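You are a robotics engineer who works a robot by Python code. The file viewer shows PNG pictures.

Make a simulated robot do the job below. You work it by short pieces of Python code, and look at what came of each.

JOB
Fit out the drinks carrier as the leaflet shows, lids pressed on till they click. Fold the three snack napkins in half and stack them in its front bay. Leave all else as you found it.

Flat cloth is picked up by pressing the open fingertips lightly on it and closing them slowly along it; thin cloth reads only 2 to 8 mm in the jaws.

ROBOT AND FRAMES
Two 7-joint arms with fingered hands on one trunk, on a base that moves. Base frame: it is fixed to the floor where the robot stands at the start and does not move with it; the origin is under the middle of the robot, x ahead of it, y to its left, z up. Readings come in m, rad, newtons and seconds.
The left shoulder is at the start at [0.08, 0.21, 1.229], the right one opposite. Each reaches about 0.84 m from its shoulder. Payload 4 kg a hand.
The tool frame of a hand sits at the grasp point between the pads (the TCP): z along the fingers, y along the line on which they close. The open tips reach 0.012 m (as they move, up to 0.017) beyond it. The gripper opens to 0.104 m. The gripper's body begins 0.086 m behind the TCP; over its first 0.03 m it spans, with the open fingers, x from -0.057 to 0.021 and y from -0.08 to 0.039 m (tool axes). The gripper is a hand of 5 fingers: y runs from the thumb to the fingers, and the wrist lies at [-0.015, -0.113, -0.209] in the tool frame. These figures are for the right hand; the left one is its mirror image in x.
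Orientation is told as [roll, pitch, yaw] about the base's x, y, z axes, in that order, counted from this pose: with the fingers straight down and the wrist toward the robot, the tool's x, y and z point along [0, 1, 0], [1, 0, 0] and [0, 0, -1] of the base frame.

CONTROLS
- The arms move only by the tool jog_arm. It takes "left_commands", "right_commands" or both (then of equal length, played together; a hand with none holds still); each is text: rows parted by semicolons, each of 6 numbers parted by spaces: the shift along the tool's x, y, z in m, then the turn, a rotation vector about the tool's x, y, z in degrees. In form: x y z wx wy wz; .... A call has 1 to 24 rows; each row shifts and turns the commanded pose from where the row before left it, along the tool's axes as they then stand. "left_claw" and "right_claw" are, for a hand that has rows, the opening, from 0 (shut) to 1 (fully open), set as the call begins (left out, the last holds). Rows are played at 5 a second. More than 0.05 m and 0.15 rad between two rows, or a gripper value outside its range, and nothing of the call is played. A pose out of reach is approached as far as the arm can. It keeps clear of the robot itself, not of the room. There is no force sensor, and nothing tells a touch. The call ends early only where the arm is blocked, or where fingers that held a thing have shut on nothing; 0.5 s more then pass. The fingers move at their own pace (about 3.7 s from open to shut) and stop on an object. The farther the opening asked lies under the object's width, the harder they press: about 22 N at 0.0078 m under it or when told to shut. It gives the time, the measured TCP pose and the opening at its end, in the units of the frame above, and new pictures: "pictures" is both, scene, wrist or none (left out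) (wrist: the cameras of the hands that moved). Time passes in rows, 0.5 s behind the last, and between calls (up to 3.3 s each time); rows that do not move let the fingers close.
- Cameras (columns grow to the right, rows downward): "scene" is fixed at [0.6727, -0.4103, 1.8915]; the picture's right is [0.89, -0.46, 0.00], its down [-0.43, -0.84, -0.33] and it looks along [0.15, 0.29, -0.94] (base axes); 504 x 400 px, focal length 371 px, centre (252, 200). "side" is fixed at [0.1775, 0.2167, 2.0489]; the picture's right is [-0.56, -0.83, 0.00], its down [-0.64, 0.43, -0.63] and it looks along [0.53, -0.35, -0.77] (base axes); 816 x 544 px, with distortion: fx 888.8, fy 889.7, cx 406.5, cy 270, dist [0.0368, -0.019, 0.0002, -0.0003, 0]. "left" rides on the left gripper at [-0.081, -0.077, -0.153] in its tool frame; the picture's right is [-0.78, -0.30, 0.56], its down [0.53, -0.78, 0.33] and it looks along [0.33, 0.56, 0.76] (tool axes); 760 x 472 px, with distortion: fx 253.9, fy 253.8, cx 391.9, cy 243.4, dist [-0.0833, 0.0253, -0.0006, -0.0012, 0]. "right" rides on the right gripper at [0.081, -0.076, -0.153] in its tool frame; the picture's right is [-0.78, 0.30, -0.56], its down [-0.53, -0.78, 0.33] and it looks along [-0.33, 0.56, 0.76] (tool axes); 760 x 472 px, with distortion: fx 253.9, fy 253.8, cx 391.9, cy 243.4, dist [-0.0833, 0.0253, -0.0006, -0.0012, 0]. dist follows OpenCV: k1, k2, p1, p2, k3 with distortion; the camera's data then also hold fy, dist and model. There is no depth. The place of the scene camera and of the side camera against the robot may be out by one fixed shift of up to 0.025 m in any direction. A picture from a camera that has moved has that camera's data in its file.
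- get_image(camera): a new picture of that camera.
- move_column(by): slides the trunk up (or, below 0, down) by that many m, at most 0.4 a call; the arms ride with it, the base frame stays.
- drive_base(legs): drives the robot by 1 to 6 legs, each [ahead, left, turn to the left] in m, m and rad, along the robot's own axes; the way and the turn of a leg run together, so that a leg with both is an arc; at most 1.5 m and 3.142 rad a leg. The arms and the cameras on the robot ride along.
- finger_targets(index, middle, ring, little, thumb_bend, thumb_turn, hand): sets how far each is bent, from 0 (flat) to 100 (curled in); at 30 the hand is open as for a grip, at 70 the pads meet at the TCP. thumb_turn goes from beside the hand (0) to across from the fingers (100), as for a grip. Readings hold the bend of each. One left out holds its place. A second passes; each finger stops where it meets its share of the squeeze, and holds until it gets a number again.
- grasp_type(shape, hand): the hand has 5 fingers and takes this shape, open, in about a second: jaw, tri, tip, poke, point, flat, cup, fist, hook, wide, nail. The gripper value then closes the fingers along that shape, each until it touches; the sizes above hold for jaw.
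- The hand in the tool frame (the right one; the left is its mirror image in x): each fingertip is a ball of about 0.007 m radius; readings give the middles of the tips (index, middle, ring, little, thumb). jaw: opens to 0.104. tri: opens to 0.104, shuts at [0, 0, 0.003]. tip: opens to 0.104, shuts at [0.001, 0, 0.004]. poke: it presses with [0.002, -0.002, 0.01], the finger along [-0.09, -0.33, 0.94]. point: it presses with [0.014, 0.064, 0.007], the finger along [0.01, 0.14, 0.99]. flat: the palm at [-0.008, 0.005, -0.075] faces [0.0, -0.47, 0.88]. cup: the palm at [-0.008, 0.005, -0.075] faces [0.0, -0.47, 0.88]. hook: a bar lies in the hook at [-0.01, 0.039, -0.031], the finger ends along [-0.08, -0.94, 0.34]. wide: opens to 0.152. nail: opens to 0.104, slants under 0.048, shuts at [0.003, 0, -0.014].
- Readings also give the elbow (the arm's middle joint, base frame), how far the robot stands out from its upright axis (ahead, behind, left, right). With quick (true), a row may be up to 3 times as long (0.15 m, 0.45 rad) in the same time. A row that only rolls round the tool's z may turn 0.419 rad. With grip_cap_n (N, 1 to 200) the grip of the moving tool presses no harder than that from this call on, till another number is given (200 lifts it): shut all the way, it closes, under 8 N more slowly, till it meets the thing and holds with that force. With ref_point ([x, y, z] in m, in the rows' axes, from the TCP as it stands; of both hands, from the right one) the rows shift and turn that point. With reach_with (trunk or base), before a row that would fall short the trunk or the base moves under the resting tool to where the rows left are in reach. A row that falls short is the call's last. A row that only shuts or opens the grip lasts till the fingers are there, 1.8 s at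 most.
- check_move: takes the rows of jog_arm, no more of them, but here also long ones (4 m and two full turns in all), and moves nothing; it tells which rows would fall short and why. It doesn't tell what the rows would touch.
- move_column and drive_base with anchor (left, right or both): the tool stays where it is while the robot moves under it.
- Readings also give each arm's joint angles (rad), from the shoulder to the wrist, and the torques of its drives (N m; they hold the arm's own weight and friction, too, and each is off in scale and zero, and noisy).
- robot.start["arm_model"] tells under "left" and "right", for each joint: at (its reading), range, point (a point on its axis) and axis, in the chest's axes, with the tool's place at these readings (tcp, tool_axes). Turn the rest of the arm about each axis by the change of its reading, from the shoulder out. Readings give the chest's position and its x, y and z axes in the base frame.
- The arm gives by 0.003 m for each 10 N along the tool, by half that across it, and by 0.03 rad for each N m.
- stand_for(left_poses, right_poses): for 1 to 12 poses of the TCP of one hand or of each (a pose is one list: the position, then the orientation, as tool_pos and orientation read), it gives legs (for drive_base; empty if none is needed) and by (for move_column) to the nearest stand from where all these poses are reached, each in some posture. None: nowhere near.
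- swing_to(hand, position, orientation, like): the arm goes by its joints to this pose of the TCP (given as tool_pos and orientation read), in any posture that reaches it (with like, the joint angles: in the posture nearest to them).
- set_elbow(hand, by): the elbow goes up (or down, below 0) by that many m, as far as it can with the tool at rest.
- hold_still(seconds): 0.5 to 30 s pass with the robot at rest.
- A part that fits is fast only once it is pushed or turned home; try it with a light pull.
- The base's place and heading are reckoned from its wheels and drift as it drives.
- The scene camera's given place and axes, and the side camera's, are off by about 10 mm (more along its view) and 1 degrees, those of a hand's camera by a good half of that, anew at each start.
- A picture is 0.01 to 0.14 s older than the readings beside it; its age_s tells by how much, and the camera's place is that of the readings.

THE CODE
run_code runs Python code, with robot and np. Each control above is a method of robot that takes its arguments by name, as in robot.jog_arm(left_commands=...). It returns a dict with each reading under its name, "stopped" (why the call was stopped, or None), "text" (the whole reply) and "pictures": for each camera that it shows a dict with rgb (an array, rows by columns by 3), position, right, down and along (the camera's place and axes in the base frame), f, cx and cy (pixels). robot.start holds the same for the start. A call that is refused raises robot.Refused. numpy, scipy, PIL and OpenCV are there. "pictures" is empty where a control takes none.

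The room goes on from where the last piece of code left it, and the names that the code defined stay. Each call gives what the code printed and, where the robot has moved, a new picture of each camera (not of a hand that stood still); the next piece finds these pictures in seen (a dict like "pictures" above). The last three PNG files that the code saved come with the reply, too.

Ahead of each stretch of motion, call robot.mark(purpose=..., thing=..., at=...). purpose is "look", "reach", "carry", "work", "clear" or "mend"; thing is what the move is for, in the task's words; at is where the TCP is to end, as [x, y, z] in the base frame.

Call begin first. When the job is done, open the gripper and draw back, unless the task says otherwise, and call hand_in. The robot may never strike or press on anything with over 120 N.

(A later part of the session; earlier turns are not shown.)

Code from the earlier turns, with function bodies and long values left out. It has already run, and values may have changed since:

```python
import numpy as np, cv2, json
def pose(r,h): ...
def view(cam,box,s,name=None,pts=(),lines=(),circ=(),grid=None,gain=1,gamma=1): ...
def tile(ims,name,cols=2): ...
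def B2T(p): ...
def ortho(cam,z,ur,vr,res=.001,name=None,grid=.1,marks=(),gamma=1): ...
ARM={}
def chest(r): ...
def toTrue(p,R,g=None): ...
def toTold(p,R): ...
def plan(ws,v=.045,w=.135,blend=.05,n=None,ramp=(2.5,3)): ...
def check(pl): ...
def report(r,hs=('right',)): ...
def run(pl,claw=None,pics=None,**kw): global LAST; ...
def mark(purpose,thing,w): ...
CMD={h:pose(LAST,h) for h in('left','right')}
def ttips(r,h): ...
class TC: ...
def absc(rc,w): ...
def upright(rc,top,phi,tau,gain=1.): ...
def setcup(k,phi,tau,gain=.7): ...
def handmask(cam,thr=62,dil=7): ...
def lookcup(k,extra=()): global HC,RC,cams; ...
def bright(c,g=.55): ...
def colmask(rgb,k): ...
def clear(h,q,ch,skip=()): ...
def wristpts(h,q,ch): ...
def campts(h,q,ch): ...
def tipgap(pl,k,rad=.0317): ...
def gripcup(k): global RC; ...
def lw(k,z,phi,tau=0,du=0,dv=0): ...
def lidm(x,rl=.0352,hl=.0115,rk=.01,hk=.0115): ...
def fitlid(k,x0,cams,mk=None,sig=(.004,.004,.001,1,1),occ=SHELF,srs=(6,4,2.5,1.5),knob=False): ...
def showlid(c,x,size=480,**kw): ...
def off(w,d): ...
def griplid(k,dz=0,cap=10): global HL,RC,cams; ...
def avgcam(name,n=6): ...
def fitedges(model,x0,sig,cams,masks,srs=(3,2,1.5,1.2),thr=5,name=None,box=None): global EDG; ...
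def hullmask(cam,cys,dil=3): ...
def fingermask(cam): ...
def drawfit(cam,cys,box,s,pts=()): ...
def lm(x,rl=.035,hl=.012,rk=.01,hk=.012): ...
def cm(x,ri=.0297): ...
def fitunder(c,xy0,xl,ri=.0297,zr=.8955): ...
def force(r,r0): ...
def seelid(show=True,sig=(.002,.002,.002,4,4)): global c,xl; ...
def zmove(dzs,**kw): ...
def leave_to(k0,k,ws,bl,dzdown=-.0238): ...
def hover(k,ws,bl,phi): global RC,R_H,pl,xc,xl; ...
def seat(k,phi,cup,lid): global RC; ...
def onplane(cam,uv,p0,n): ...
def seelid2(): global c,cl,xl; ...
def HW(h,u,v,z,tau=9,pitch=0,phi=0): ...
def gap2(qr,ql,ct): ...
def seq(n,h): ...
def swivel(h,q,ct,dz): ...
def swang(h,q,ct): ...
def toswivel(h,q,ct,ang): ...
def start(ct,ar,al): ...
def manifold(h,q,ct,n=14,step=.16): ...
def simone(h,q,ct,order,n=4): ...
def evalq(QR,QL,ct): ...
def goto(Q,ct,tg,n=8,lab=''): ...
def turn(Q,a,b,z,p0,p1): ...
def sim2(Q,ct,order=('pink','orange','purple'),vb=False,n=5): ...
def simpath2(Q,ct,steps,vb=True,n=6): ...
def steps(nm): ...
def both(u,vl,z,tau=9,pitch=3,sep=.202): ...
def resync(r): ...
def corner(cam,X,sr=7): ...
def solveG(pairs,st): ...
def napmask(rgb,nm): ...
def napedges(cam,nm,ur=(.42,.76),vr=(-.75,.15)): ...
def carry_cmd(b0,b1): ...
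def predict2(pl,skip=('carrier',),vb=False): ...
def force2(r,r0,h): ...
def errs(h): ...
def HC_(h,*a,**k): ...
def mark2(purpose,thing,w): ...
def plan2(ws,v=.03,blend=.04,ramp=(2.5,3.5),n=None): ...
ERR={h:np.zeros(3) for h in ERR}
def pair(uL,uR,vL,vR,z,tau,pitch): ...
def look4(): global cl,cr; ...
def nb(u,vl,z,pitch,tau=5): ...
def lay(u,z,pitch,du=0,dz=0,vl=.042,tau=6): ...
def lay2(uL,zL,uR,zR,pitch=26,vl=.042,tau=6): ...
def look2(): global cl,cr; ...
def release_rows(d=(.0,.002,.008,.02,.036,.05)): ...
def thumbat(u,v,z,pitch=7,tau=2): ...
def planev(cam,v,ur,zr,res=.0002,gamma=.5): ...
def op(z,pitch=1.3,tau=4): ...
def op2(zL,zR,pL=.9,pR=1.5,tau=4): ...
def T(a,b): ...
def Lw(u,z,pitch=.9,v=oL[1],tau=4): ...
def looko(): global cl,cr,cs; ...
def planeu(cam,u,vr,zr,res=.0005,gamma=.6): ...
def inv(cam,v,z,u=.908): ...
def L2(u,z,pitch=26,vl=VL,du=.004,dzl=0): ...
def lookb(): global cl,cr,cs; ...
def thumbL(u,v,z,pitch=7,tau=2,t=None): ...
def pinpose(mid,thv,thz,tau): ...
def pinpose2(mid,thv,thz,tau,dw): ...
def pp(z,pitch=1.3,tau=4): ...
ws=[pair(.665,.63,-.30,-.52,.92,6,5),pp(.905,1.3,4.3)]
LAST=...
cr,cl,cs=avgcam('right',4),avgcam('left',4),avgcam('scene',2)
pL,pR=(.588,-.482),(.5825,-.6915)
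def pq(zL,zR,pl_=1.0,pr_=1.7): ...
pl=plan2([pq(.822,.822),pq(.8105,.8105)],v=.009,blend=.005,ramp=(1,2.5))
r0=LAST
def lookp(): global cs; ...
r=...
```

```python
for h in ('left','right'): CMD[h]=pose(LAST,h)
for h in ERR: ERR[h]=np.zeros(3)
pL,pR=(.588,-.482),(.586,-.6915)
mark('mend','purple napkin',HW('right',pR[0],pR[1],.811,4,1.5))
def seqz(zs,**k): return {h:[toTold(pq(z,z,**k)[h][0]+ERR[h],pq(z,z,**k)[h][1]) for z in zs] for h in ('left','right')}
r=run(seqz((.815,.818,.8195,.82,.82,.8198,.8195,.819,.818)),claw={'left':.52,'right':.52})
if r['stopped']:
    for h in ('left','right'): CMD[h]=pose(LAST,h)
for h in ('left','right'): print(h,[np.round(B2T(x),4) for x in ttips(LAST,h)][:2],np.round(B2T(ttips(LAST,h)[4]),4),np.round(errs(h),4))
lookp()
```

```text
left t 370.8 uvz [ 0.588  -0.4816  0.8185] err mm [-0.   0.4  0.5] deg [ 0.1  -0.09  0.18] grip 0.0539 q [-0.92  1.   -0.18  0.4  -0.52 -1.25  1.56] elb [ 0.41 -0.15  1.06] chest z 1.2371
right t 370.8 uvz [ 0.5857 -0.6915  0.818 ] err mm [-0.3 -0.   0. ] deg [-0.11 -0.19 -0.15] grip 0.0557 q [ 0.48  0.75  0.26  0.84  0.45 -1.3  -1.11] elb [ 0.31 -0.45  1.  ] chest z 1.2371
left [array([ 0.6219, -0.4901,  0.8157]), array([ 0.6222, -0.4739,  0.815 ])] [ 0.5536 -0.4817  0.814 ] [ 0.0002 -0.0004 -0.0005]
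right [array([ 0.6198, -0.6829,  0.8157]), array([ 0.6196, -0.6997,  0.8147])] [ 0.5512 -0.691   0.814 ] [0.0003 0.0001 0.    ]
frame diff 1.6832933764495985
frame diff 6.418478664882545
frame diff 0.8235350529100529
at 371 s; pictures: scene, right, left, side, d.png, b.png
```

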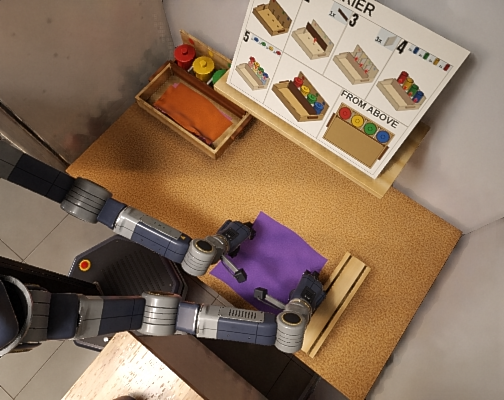

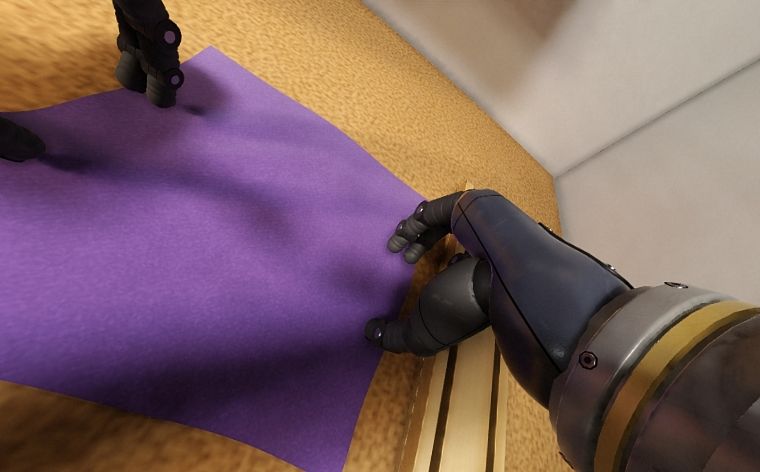

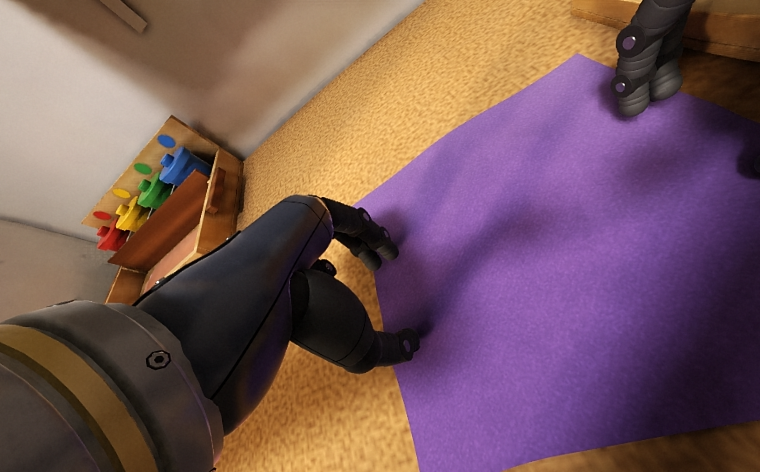

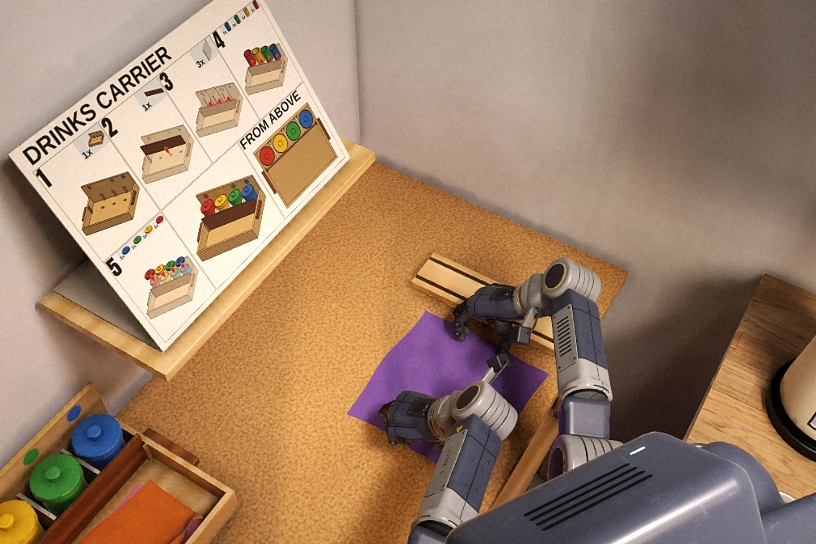

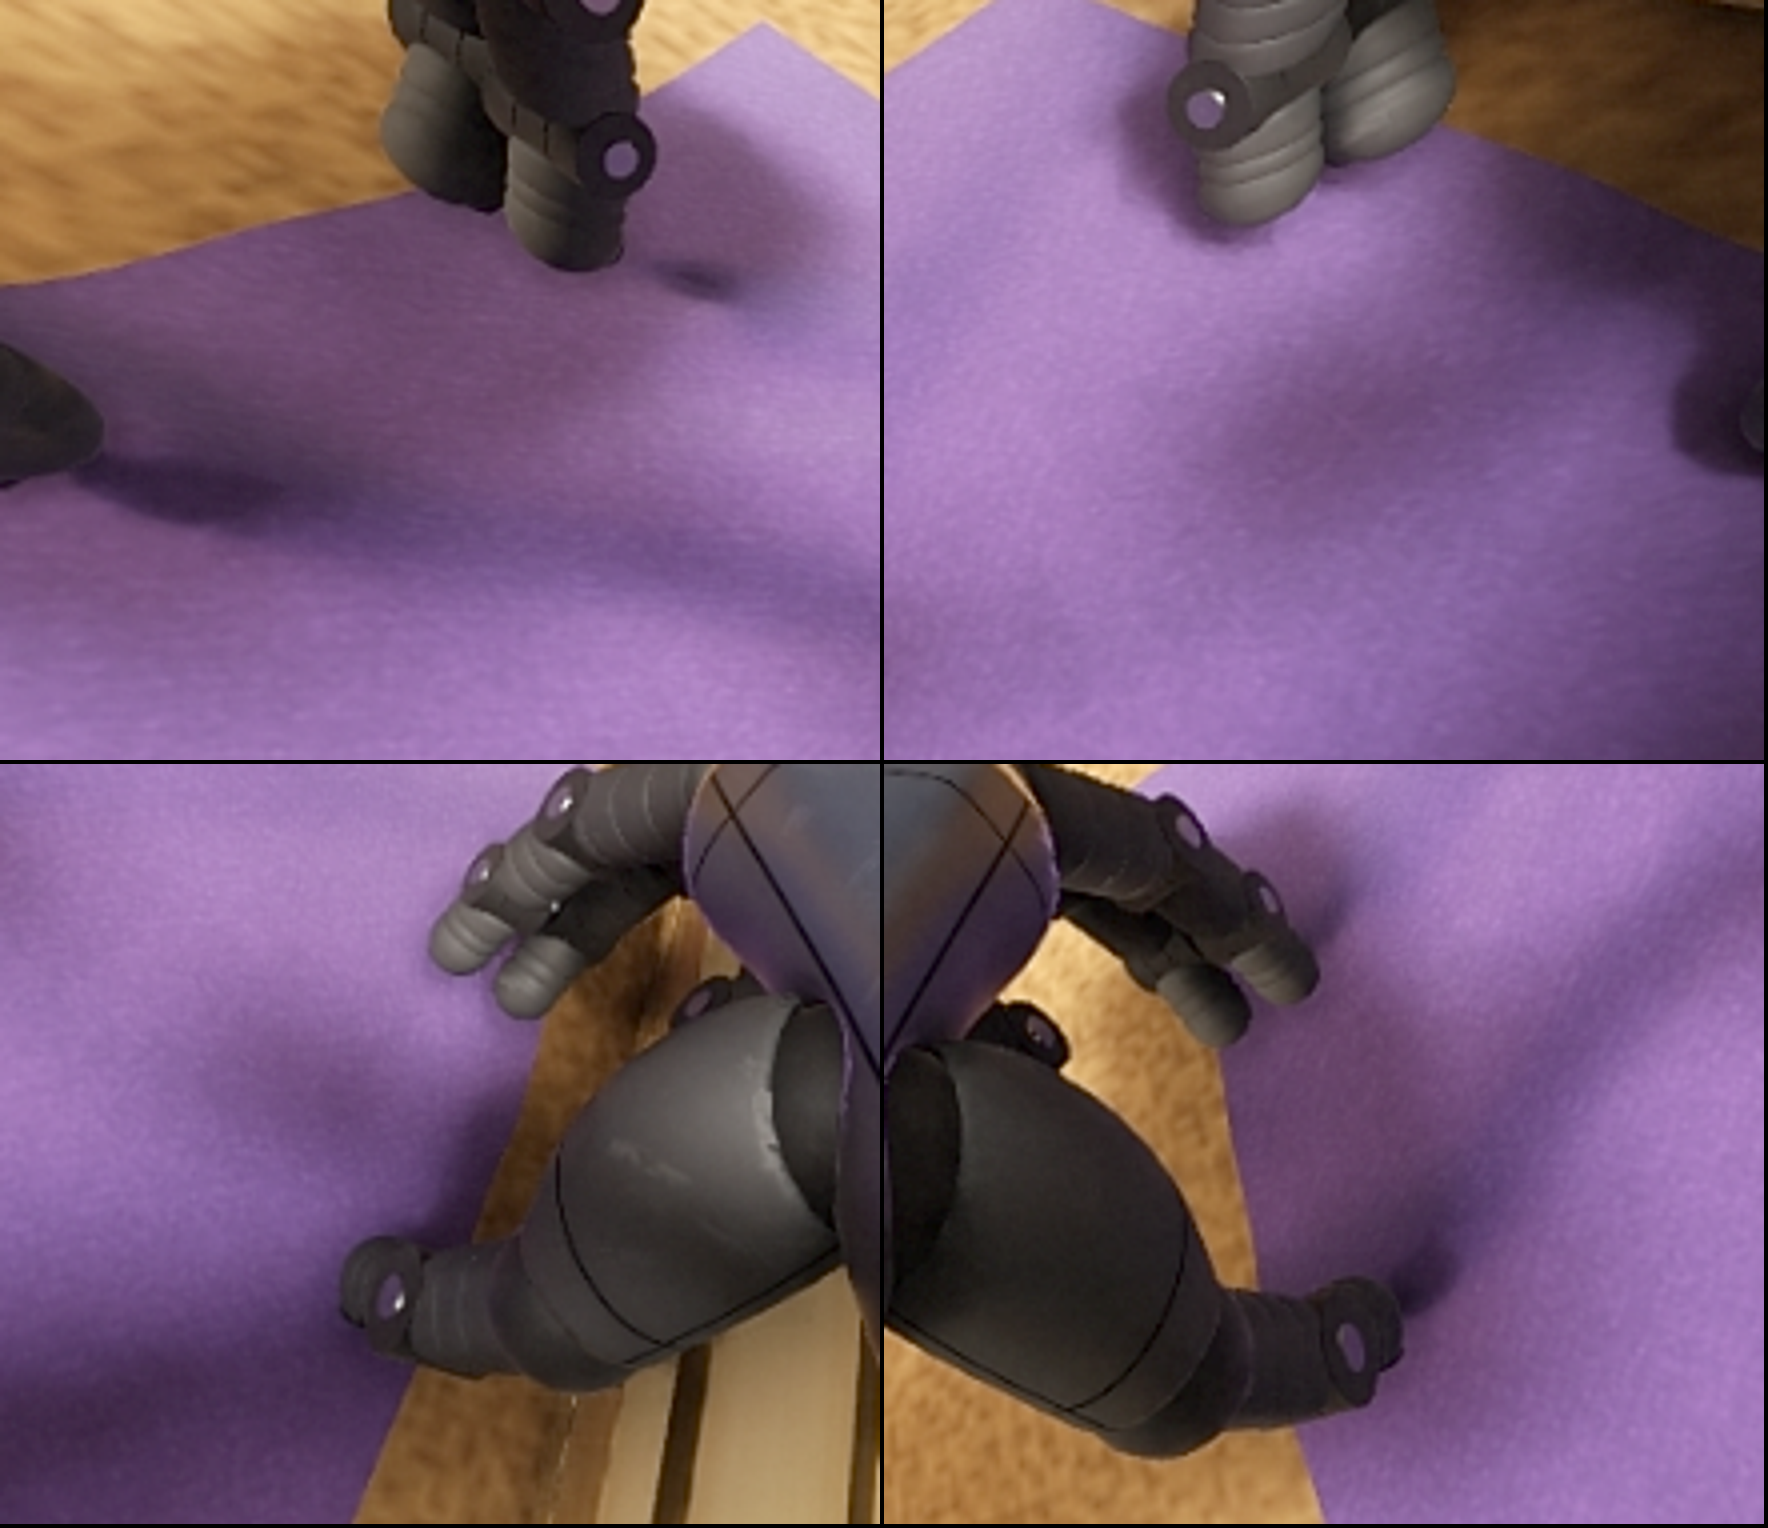

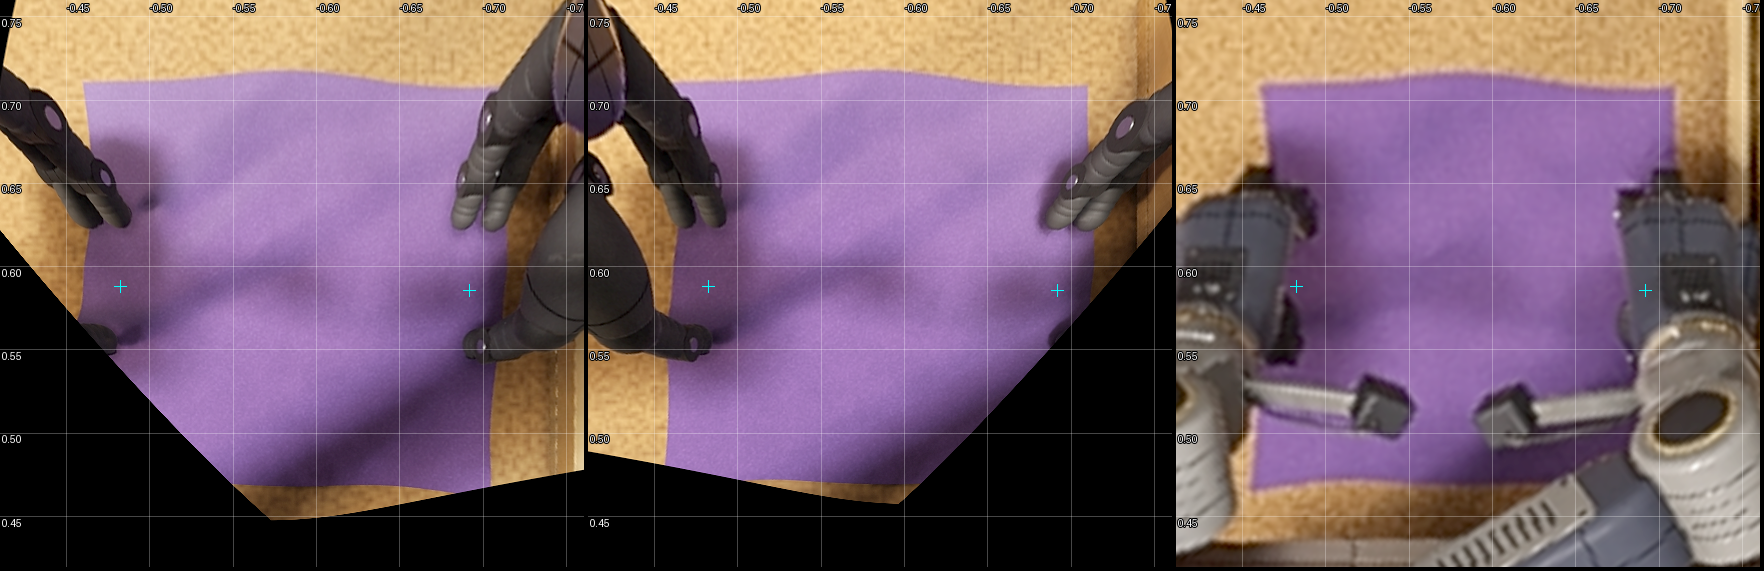

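```python
for h in ERR: ERR[h]=errs(h)
kw=dict(pl_=.3,pr_=1.1)
r0=LAST; r=run(seqz((.814,.811,.8088),**kw))
for h in ('left','right'): print(h,[np.round(B2T(x),4) for x in ttips(LAST,h)][:2],np.round(B2T(ttips(LAST,h)[4]),4),force2(r,r0,h))
if not r['stopped']:
    mark('work','purple napkin',HW('right',pR[0],pR[1],.811,4,1.5))
    r=run(seqz((.8087,.8086,.8085,.8084,.8083,.8082),**kw),claw={'left':.26,'right':.26},grip_cap_n=14)
    for h in ('left','right'): print(h,[np.round(B2T(x),4) for x in ttips(LAST,h)][:2],np.round(B2T(ttips(LAST,h)[4]),4),force2(r,r0,h),LAST[h+'_bend'])
if r['stopped']:
    for h in ('left','right'): CMD[h]=pose(LAST,h)
lookp()
```

```text
left t 372.0 uvz [ 0.5883 -0.4827  0.8123] err mm [ 0.3 -0.3  4. ] deg [-0.41 -0.22  0.11] grip 0.0541 q [-0.92  1.01 -0.17  0.35 -0.52 -1.21  1.57] elb [ 0.41 -0.16  1.06] chest z 1.2372
right t 372.0 uvz [ 0.5863 -0.6918  0.8126] err mm [ 0.  -0.3  3.8] deg [-0.1   0.12 -0.2 ] grip 0.0546 q [ 0.48  0.76  0.26  0.8   0.44 -1.28 -1.11] elb [ 0.32 -0.46  1.01] chest z 1.2372
left [array([ 0.6223, -0.4913,  0.8093]), array([ 0.6225, -0.4752,  0.8084])] [ 0.5539 -0.4828  0.8082] [ 0.2 -1.4 -6.8]
right [array([ 0.6204, -0.6832,  0.8098]), array([ 0.6202, -0.7   ,  0.8087])] [ 0.5512 -0.6906  0.8085] [ 0.1 -0.3 -5.4]
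left t 374.3 uvz [ 0.5897 -0.4831  0.8118] err mm [ 1.6 -0.7  4.1] deg [-0.53 -0.33  0.22] grip 0.0132 q [-0.92  1.01 -0.17  0.35 -0.52 -1.21  1.58] elb [ 0.41 -0.16  1.06] chest z 1.2372
right t 374.3 uvz [ 0.5873 -0.6912  0.8117] err mm [1.  0.3 3.5] deg [-0.11 -0.33 -0.2 ] grip 0.0147 q [ 0.48  0.76  0.26  0.81  0.45 -1.27 -1.11] elb [ 0.31 -0.46  1.01] chest z 1.2372
left [array([ 0.6001, -0.4917,  0.8086]), array([ 0.6018, -0.4744,  0.8086])] [ 0.5788 -0.4838  0.8114] [-2.7 -0.  -6.2] [68.0, 67.0, 97.0, 98.0, 64.0, 100.0]
right [array([ 0.5983, -0.682 ,  0.8087]), array([ 0.5996, -0.6999,  0.8082])] [ 0.5725 -0.6905  0.8091] [-1.9  0.6 -4.8] [67.0, 67.0, 97.0, 98.0, 63.0, 100.0]
frame diff 3.475009292298543
frame diff 1.8451921647338685
frame diff 0.8199570105820105
at 374 s; pictures: scene, right, left, side, d.png, b.png
```

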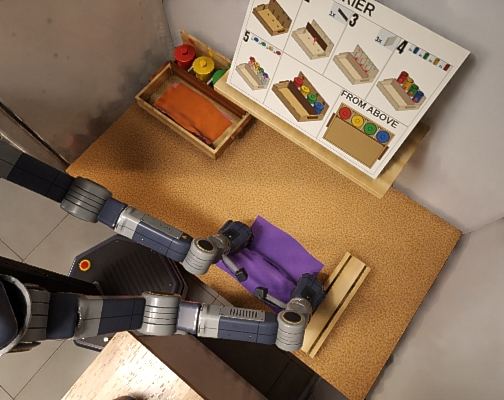

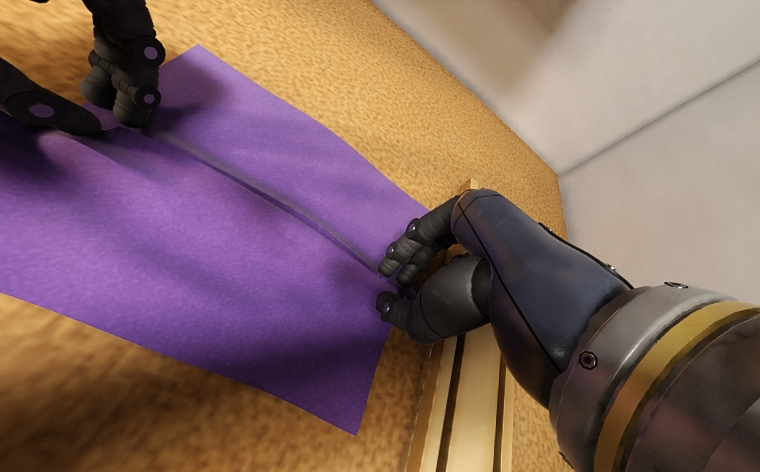

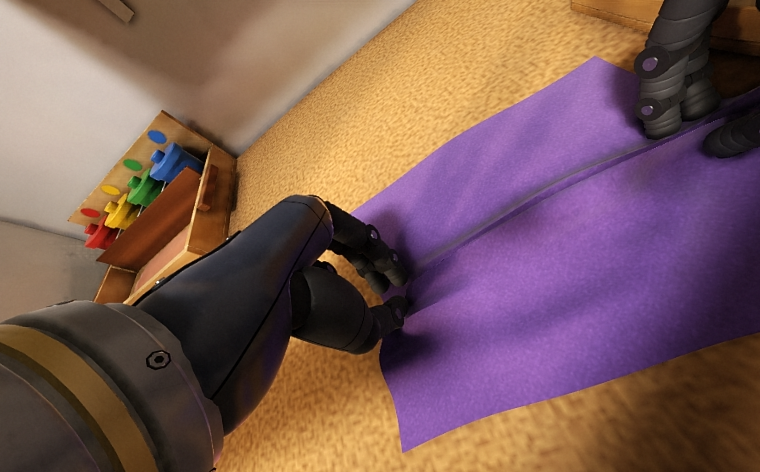

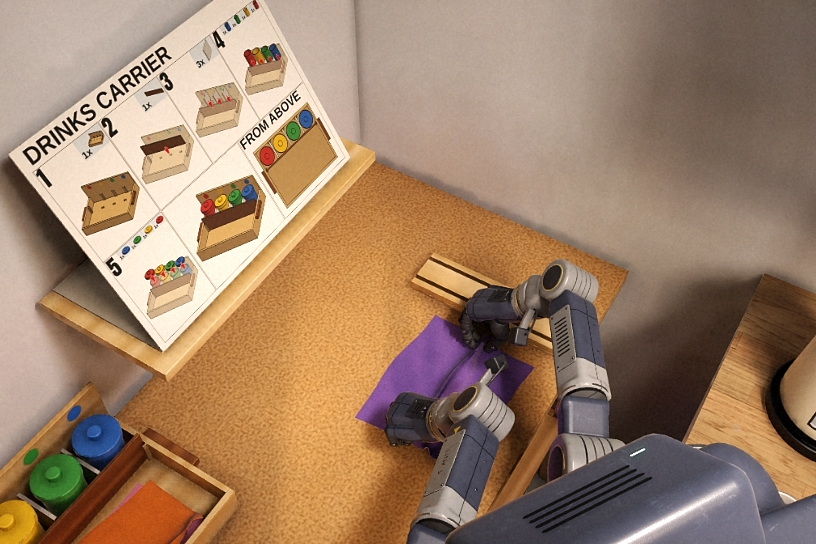

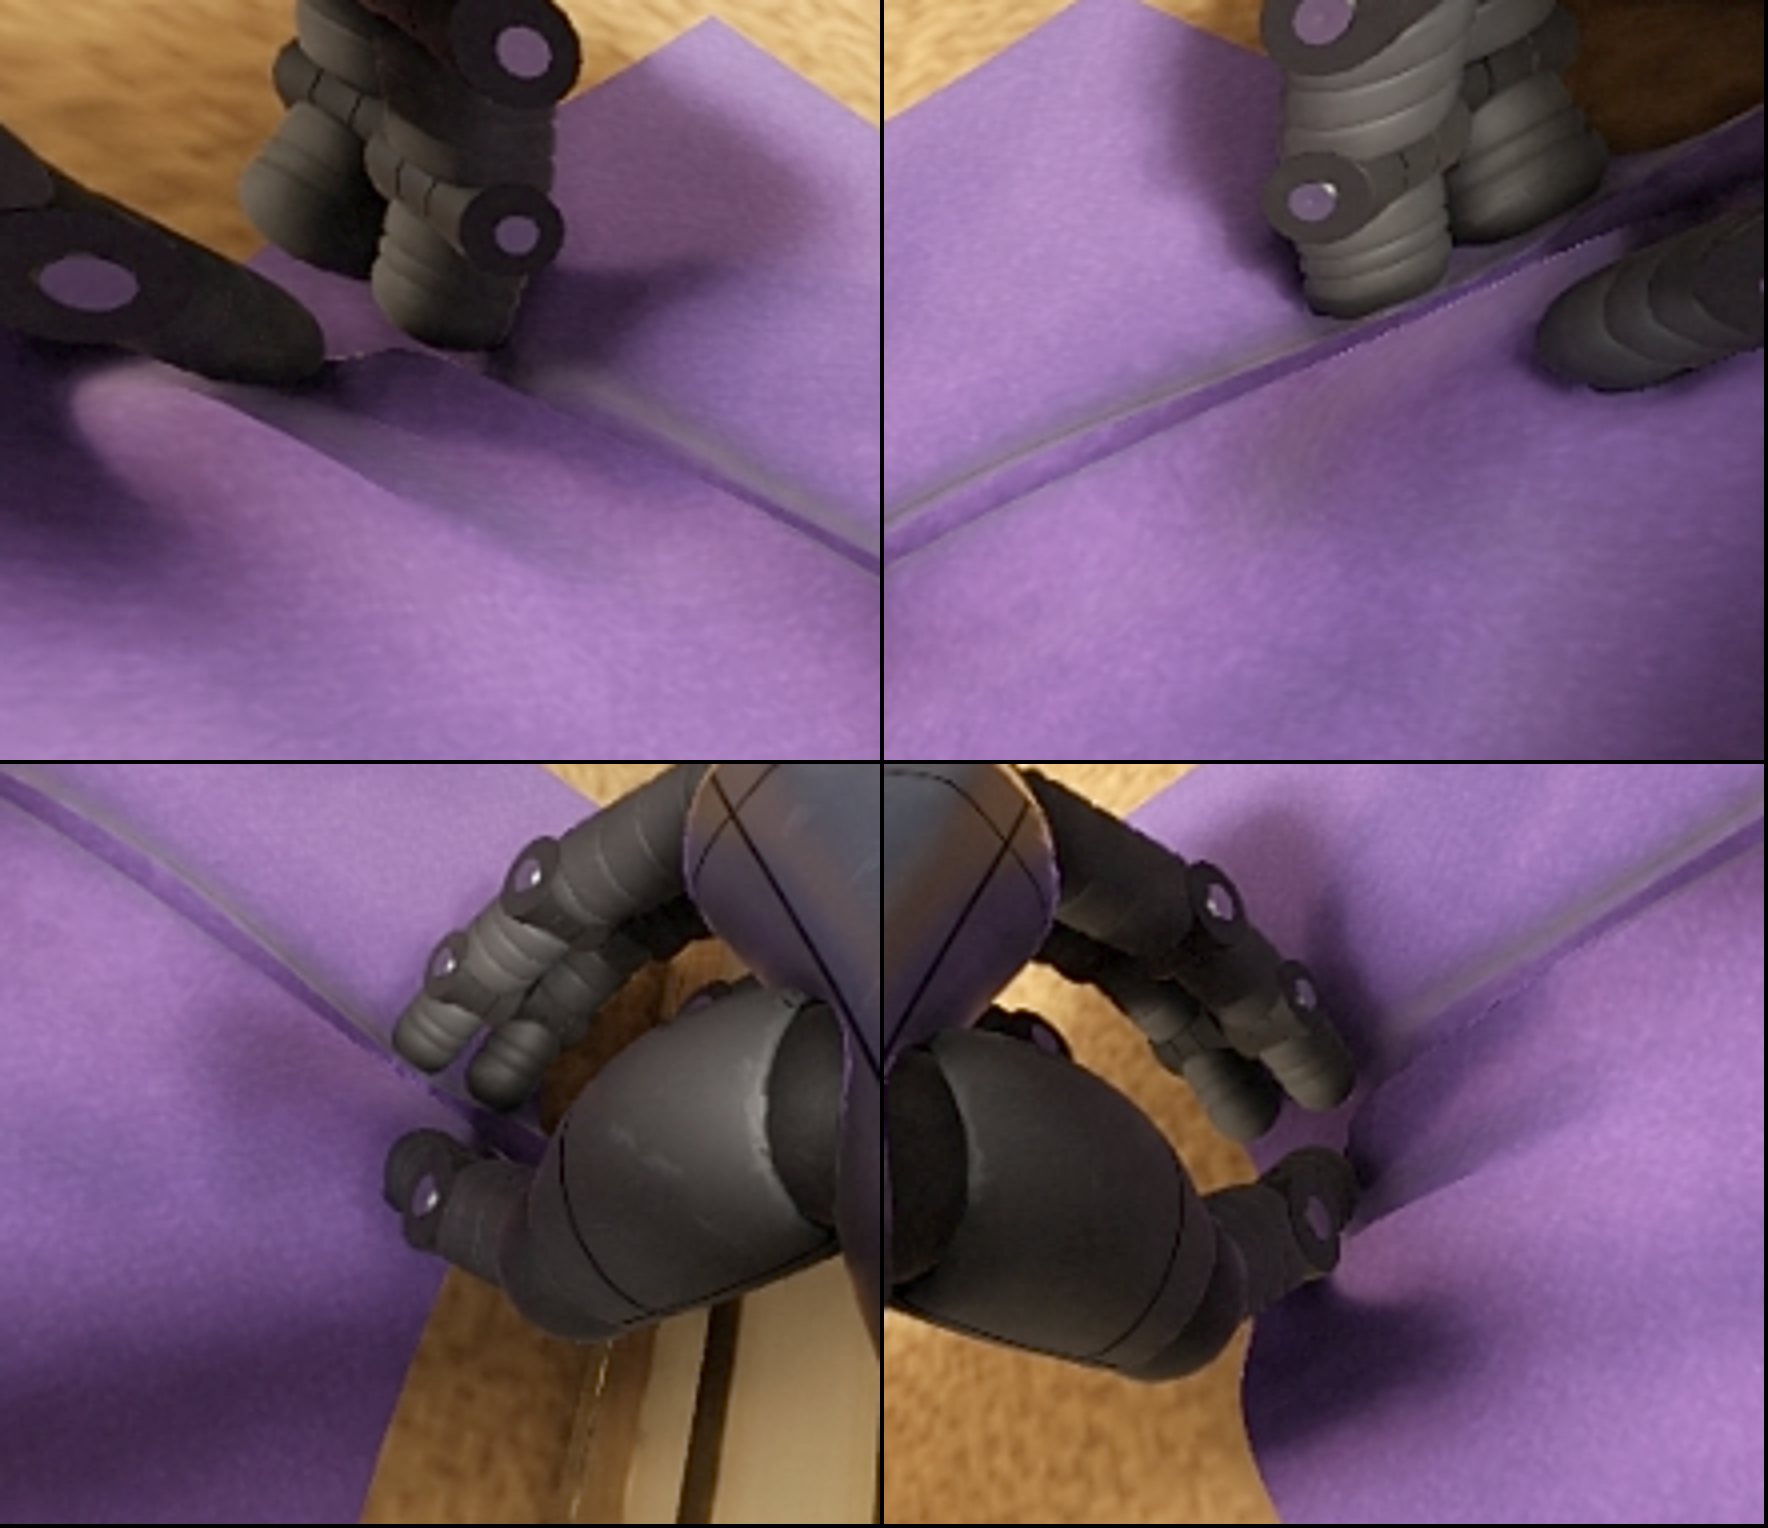

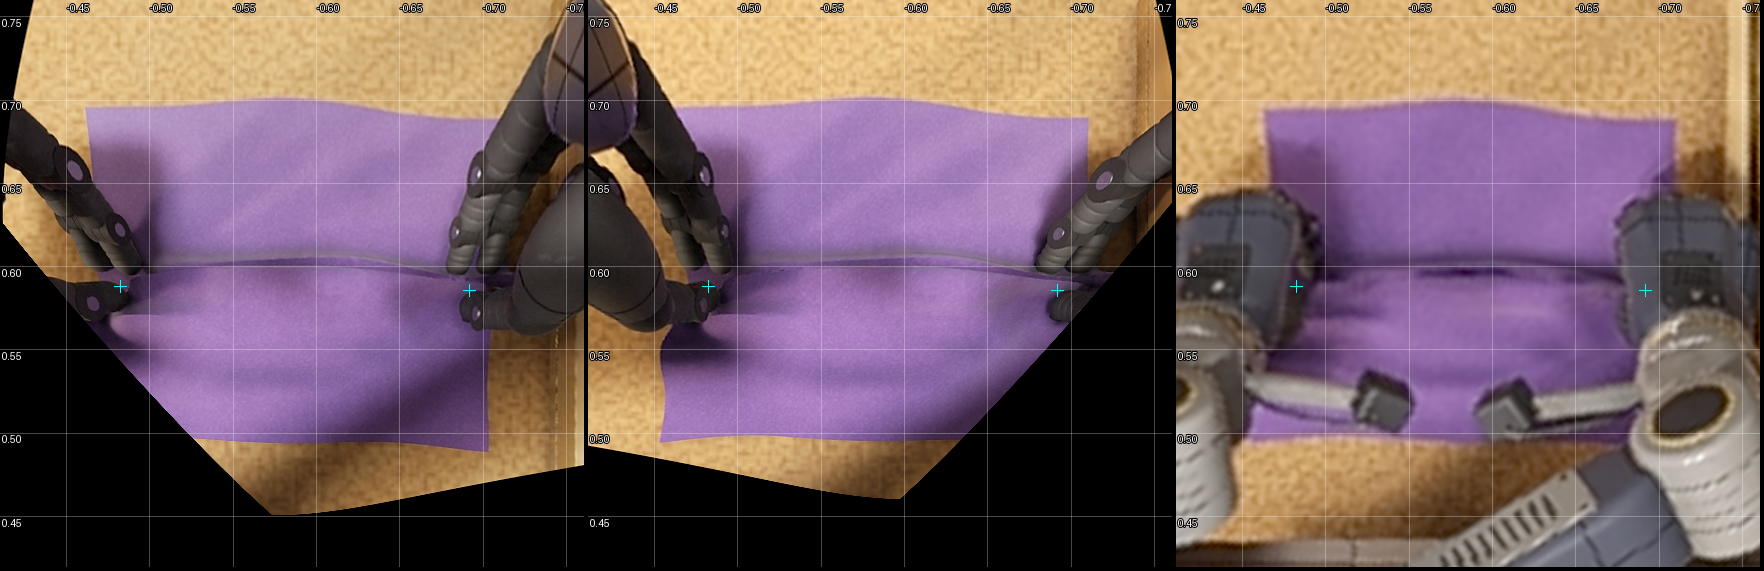

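```python
r=run(seqz((.8088,.8095,.8103,.8108,.811),**kw),claw={'left':0,'right':0},grip_cap_n=14)
print(LAST['left_bend'],LAST['right_bend'])
if not r['stopped']:
    pl=plan2([pq(.846,.846,**kw)],v=.01,ramp=(2.5,1.5)); r=run(pl)
    print(LAST['left_bend'],LAST['right_bend'])
if r['stopped']:
    for h in ('left','right'): CMD[h]=pose(LAST,h)
for h in ('left','right'): print(h,[np.round(B2T(x),4) for x in ttips(LAST,h)][:2],np.round(B2T(ttips(LAST,h)[4]),4))
lookp()
```

```text
left t 376.0 uvz [ 0.5878 -0.4826  0.8111] err mm [-0.2 -0.2  0.6] deg [-0.3  -0.1   0.11] grip 0.0018 q [-0.92  1.01 -0.17  0.37 -0.52 -1.22  1.57] elb [ 0.41 -0.16  1.06] chest z 1.2371
right t 376.0 uvz [ 0.5862 -0.6915  0.8121] err mm [-0.1 -0.1  1.1] deg [ 0.01 -0.22 -0.19] grip 0.0037 q [ 0.48  0.75  0.26  0.82  0.45 -1.28 -1.11] elb [ 0.31 -0.46  1.  ] chest z 1.2371
[71.0, 72.0, 100.0, 100.0, 69.0, 100.0] [70.0, 71.0, 100.0, 100.0, 67.0, 100.0]
left t 377.7 uvz [ 0.5878 -0.4825  0.8453] err mm [-0.3 -0.1 -0.2] deg [-0.18 -0.1   0.11] grip 0.0011 q [-0.91  0.99 -0.16  0.51 -0.51 -1.32  1.49] elb [ 0.41 -0.15  1.06] chest z 1.2371
right t 377.7 uvz [ 0.5858 -0.6911  0.8458] err mm [-0.5  0.4 -0.2] deg [ 0.12  0.01 -0.19] grip 0.0033 q [ 0.47  0.77  0.25  0.91  0.44 -1.37 -1.05] elb [ 0.32 -0.46  1.01] chest z 1.2371
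[70.0, 71.0, 100.0, 100.0, 67.0, 100.0] [70.0, 71.0, 100.0, 100.0, 67.0, 100.0]
left [array([ 0.5908, -0.4913,  0.8426]), array([ 0.5914, -0.4725,  0.842 ])] [ 0.5809 -0.4826  0.8439]
right [array([ 0.5924, -0.6819,  0.8424]), array([ 0.5915, -0.6985,  0.8416])] [ 0.5769 -0.6891  0.844 ]
frame diff 14.524237102289622
frame diff 1.2924026167112697
frame diff 0.8298478835978836
at 379 s; pictures: scene, right, left, side, d.png, b.png
```

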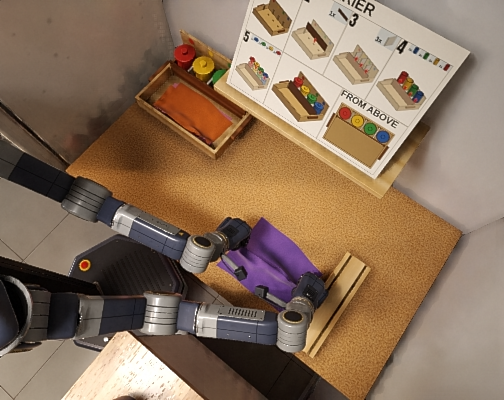

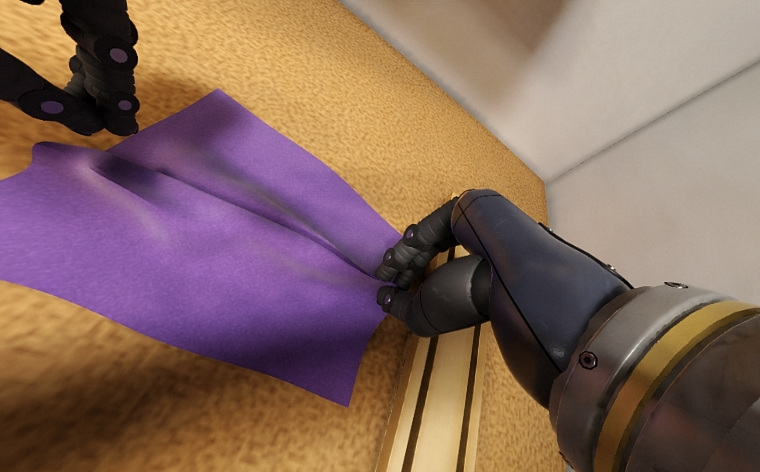

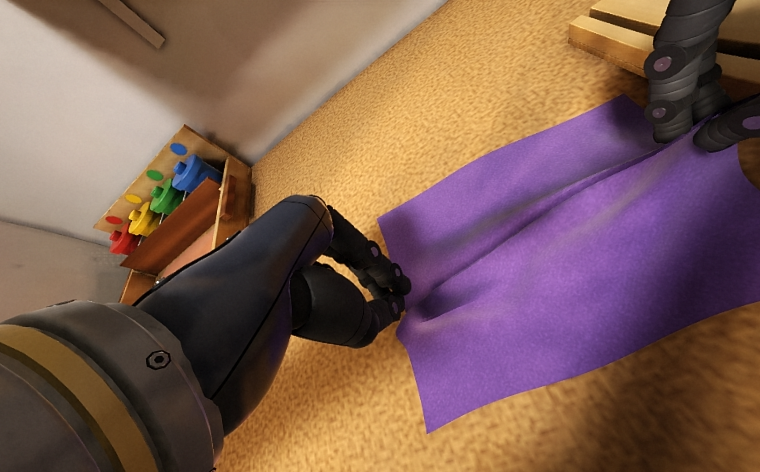

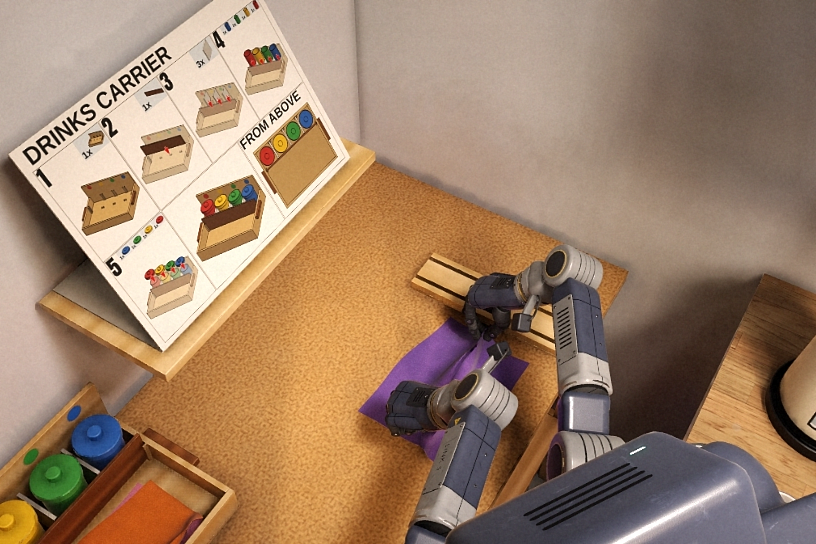

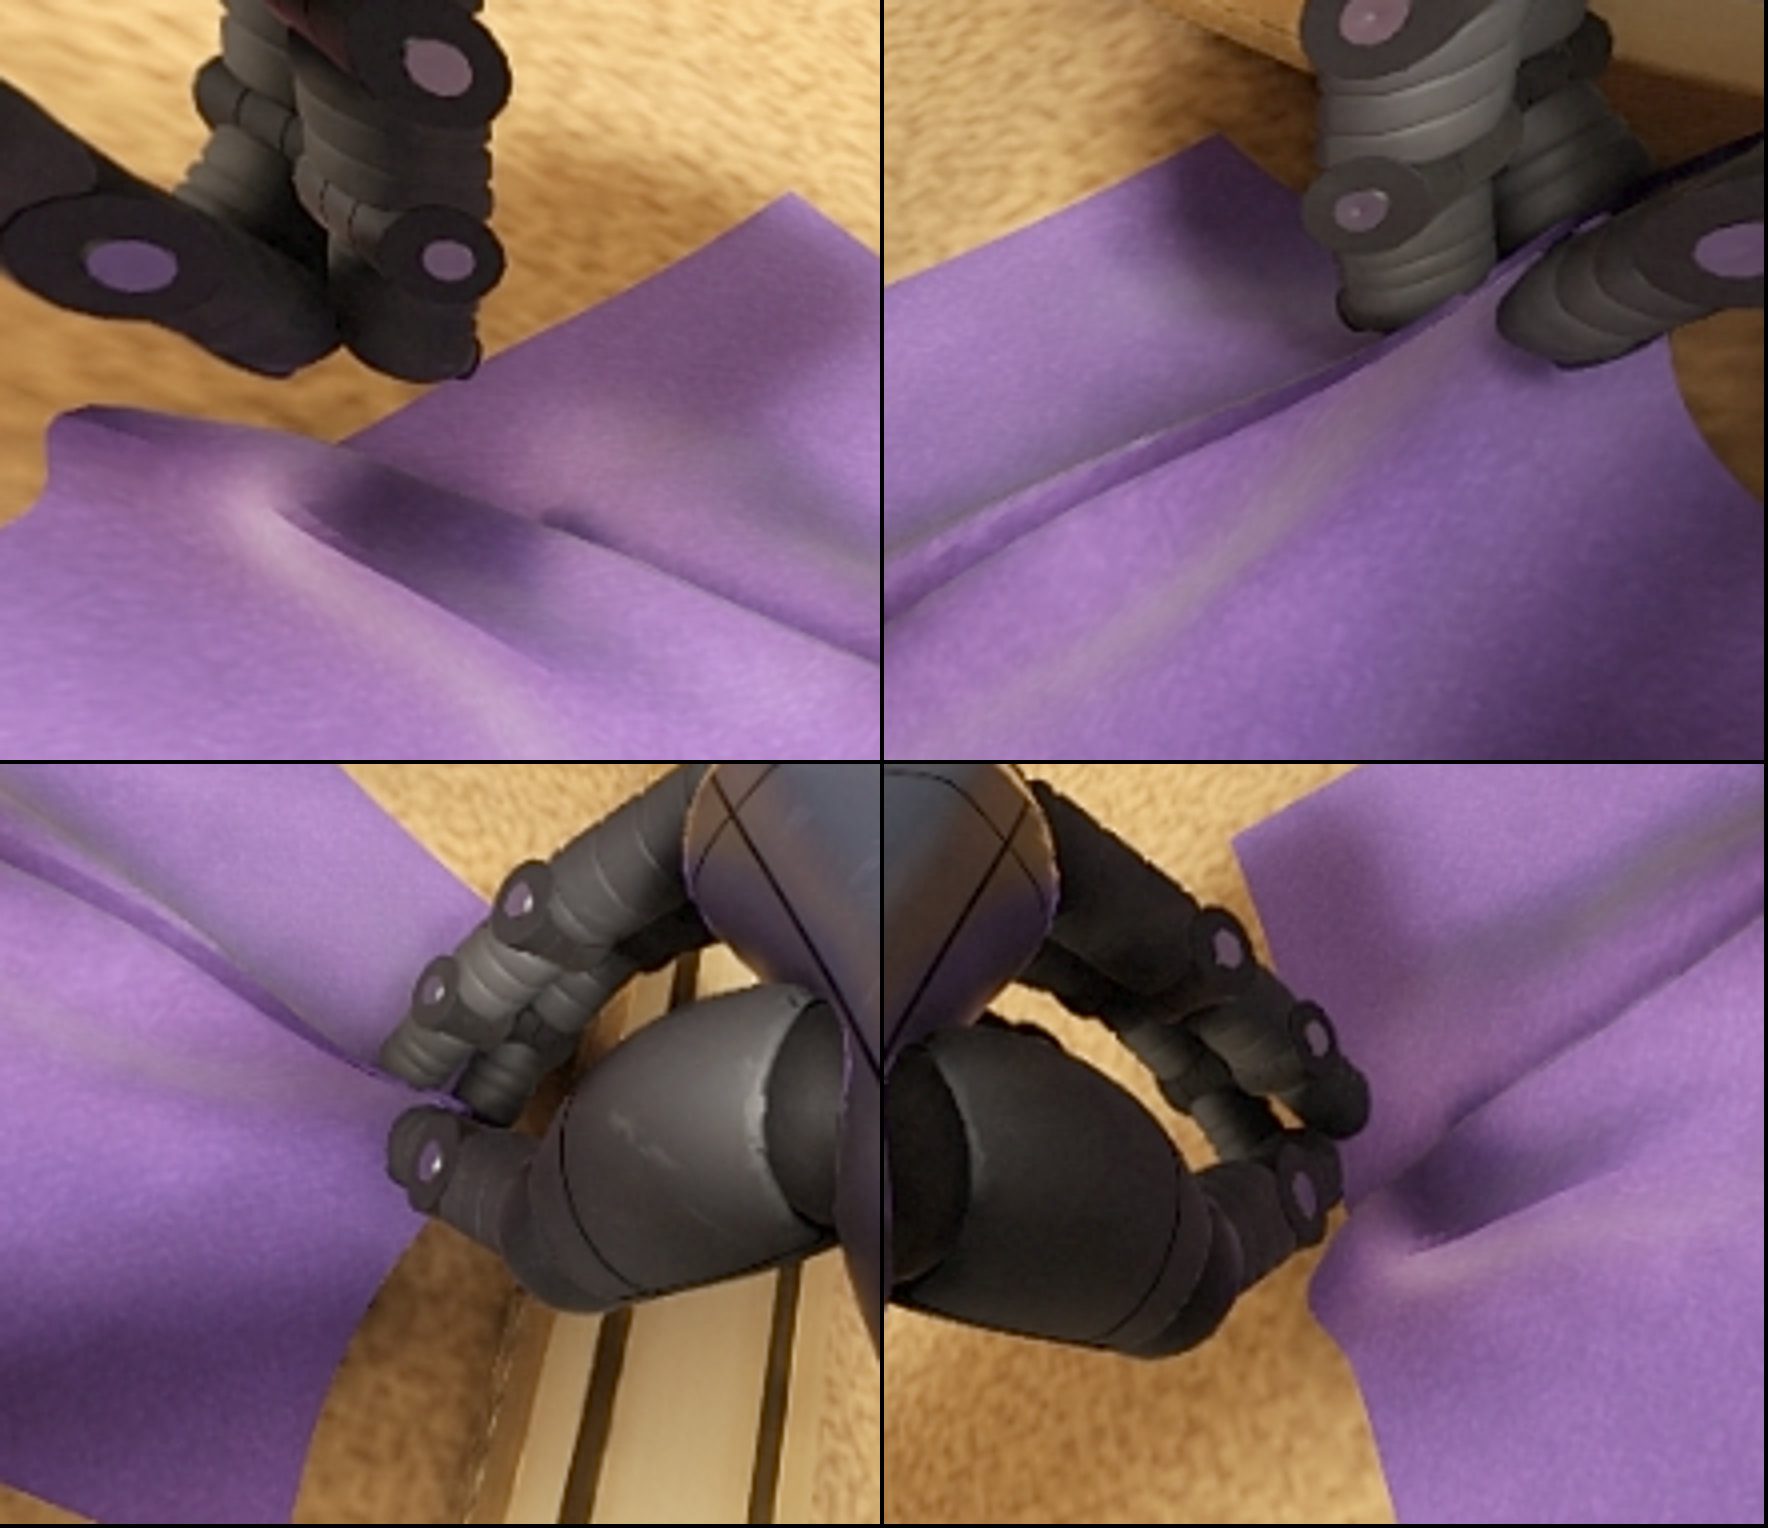

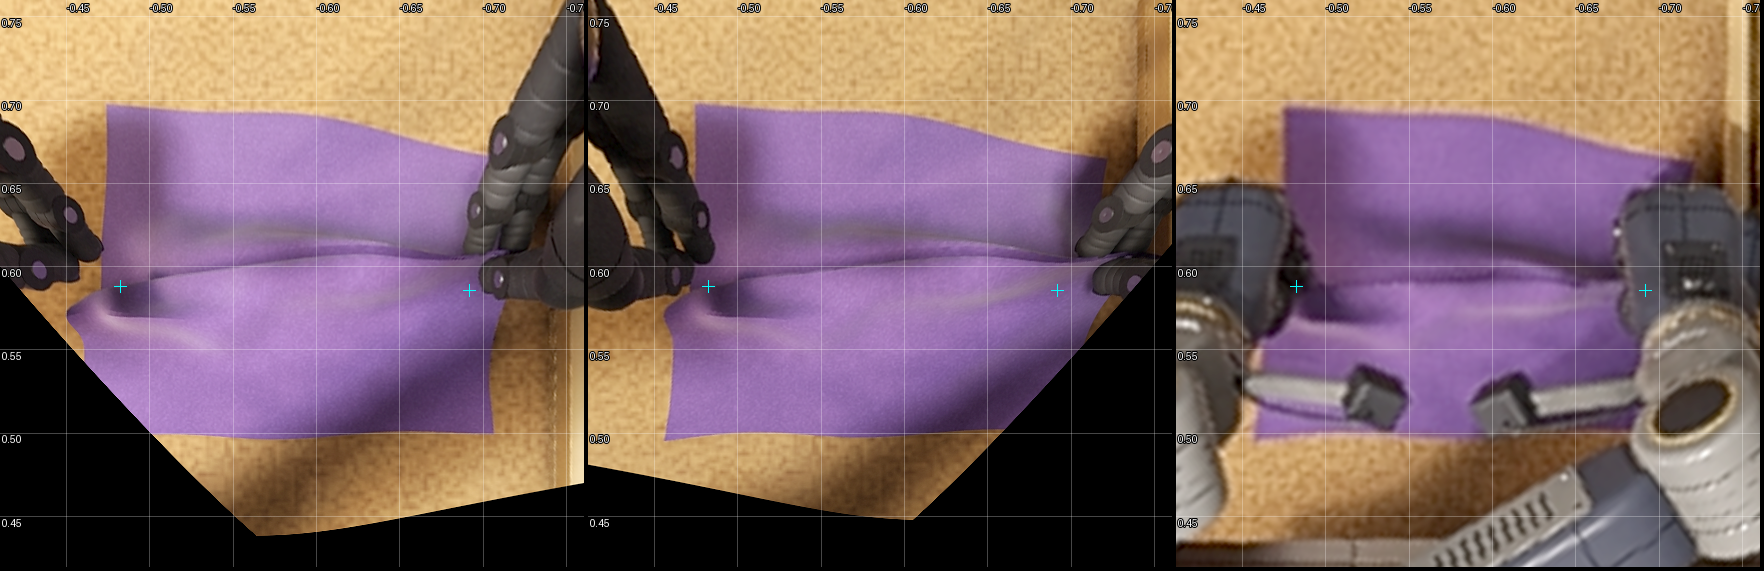

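```python
def Lp(u,z,pitch=.5,v=-.483,tau=4):
    p,R=HW('left',u,v,z,tau,pitch); return p+ERR['left'],R
wl=[Lp(.545,.843),Lp(.516,.83),Lp(.515,.8103),Lp(.481,.8103)]
pl=plan({'left':wl[:3]},v=.022,blend=.012,ramp=(1.5,2)); n1=len(pl['left'])
pl['left']+=[toTold(*Lp(u,.8103)) for u in (.512,.503,.493,.484,.481)]+[toTold(*Lp(.482,.818)),toTold(*Lp(.49,.832))]
predict2(pl)
mark('mend','purple napkin',wl[-1])
r=run(pl,claw={'left':.12})
if r['stopped']:
    for h in ('left','right'): CMD[h]=pose(LAST,h)
def lookq():
    global cr,cl,cs
    cr,cl,cs=avgcam('right',4),avgcam('left',4),avgcam('scene',2)
    tile([view(cr,(0,50,260,250),3.6,gamma=.8),view(cl,(340,130,600,380),3.2,gamma=.8),planev(cr,-.467,(.48,.72),(.79,.85),res=.00026,gamma=.7),planev(cl,-.467,(.48,.72),(.79,.85),res=.00026,gamma=.7)],'d.png',cols=2)
    tile([ortho(c,.801,(.42,.76),(-.76,-.41),res=.0006,grid=.05,gamma=.7,marks=[pL,pR]) for c in (cr,cl,cs)],'b.png',cols=3)
lookq()
```

```text
left rows 13 dmax 0.574 q [-1.08  0.93 -0.18  0.58 -0.52 -1.44  1.64] elb [ 0.37 -0.15  1.04] (0.068, 'palm', 'table', 5)
ikerr 0.0 gap (-0.077, 'elbow', 'wrist', 10) cams 0.012
left t 380.3 uvz [ 0.523  -0.483   0.8315] err mm [33.   0.3  0. ] deg [-0.18 -0.02  0.09] grip 0.0125 q [-1.02  0.93 -0.18  0.57 -0.52 -1.4   1.6 ] elb [ 0.38 -0.15  1.04] chest z 1.2371
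frame diff 19.865774606006543
frame diff 1.203400052036872
frame diff 0.8202943121693121
at 380 s; pictures: scene, left, side, d.png, b.png
```

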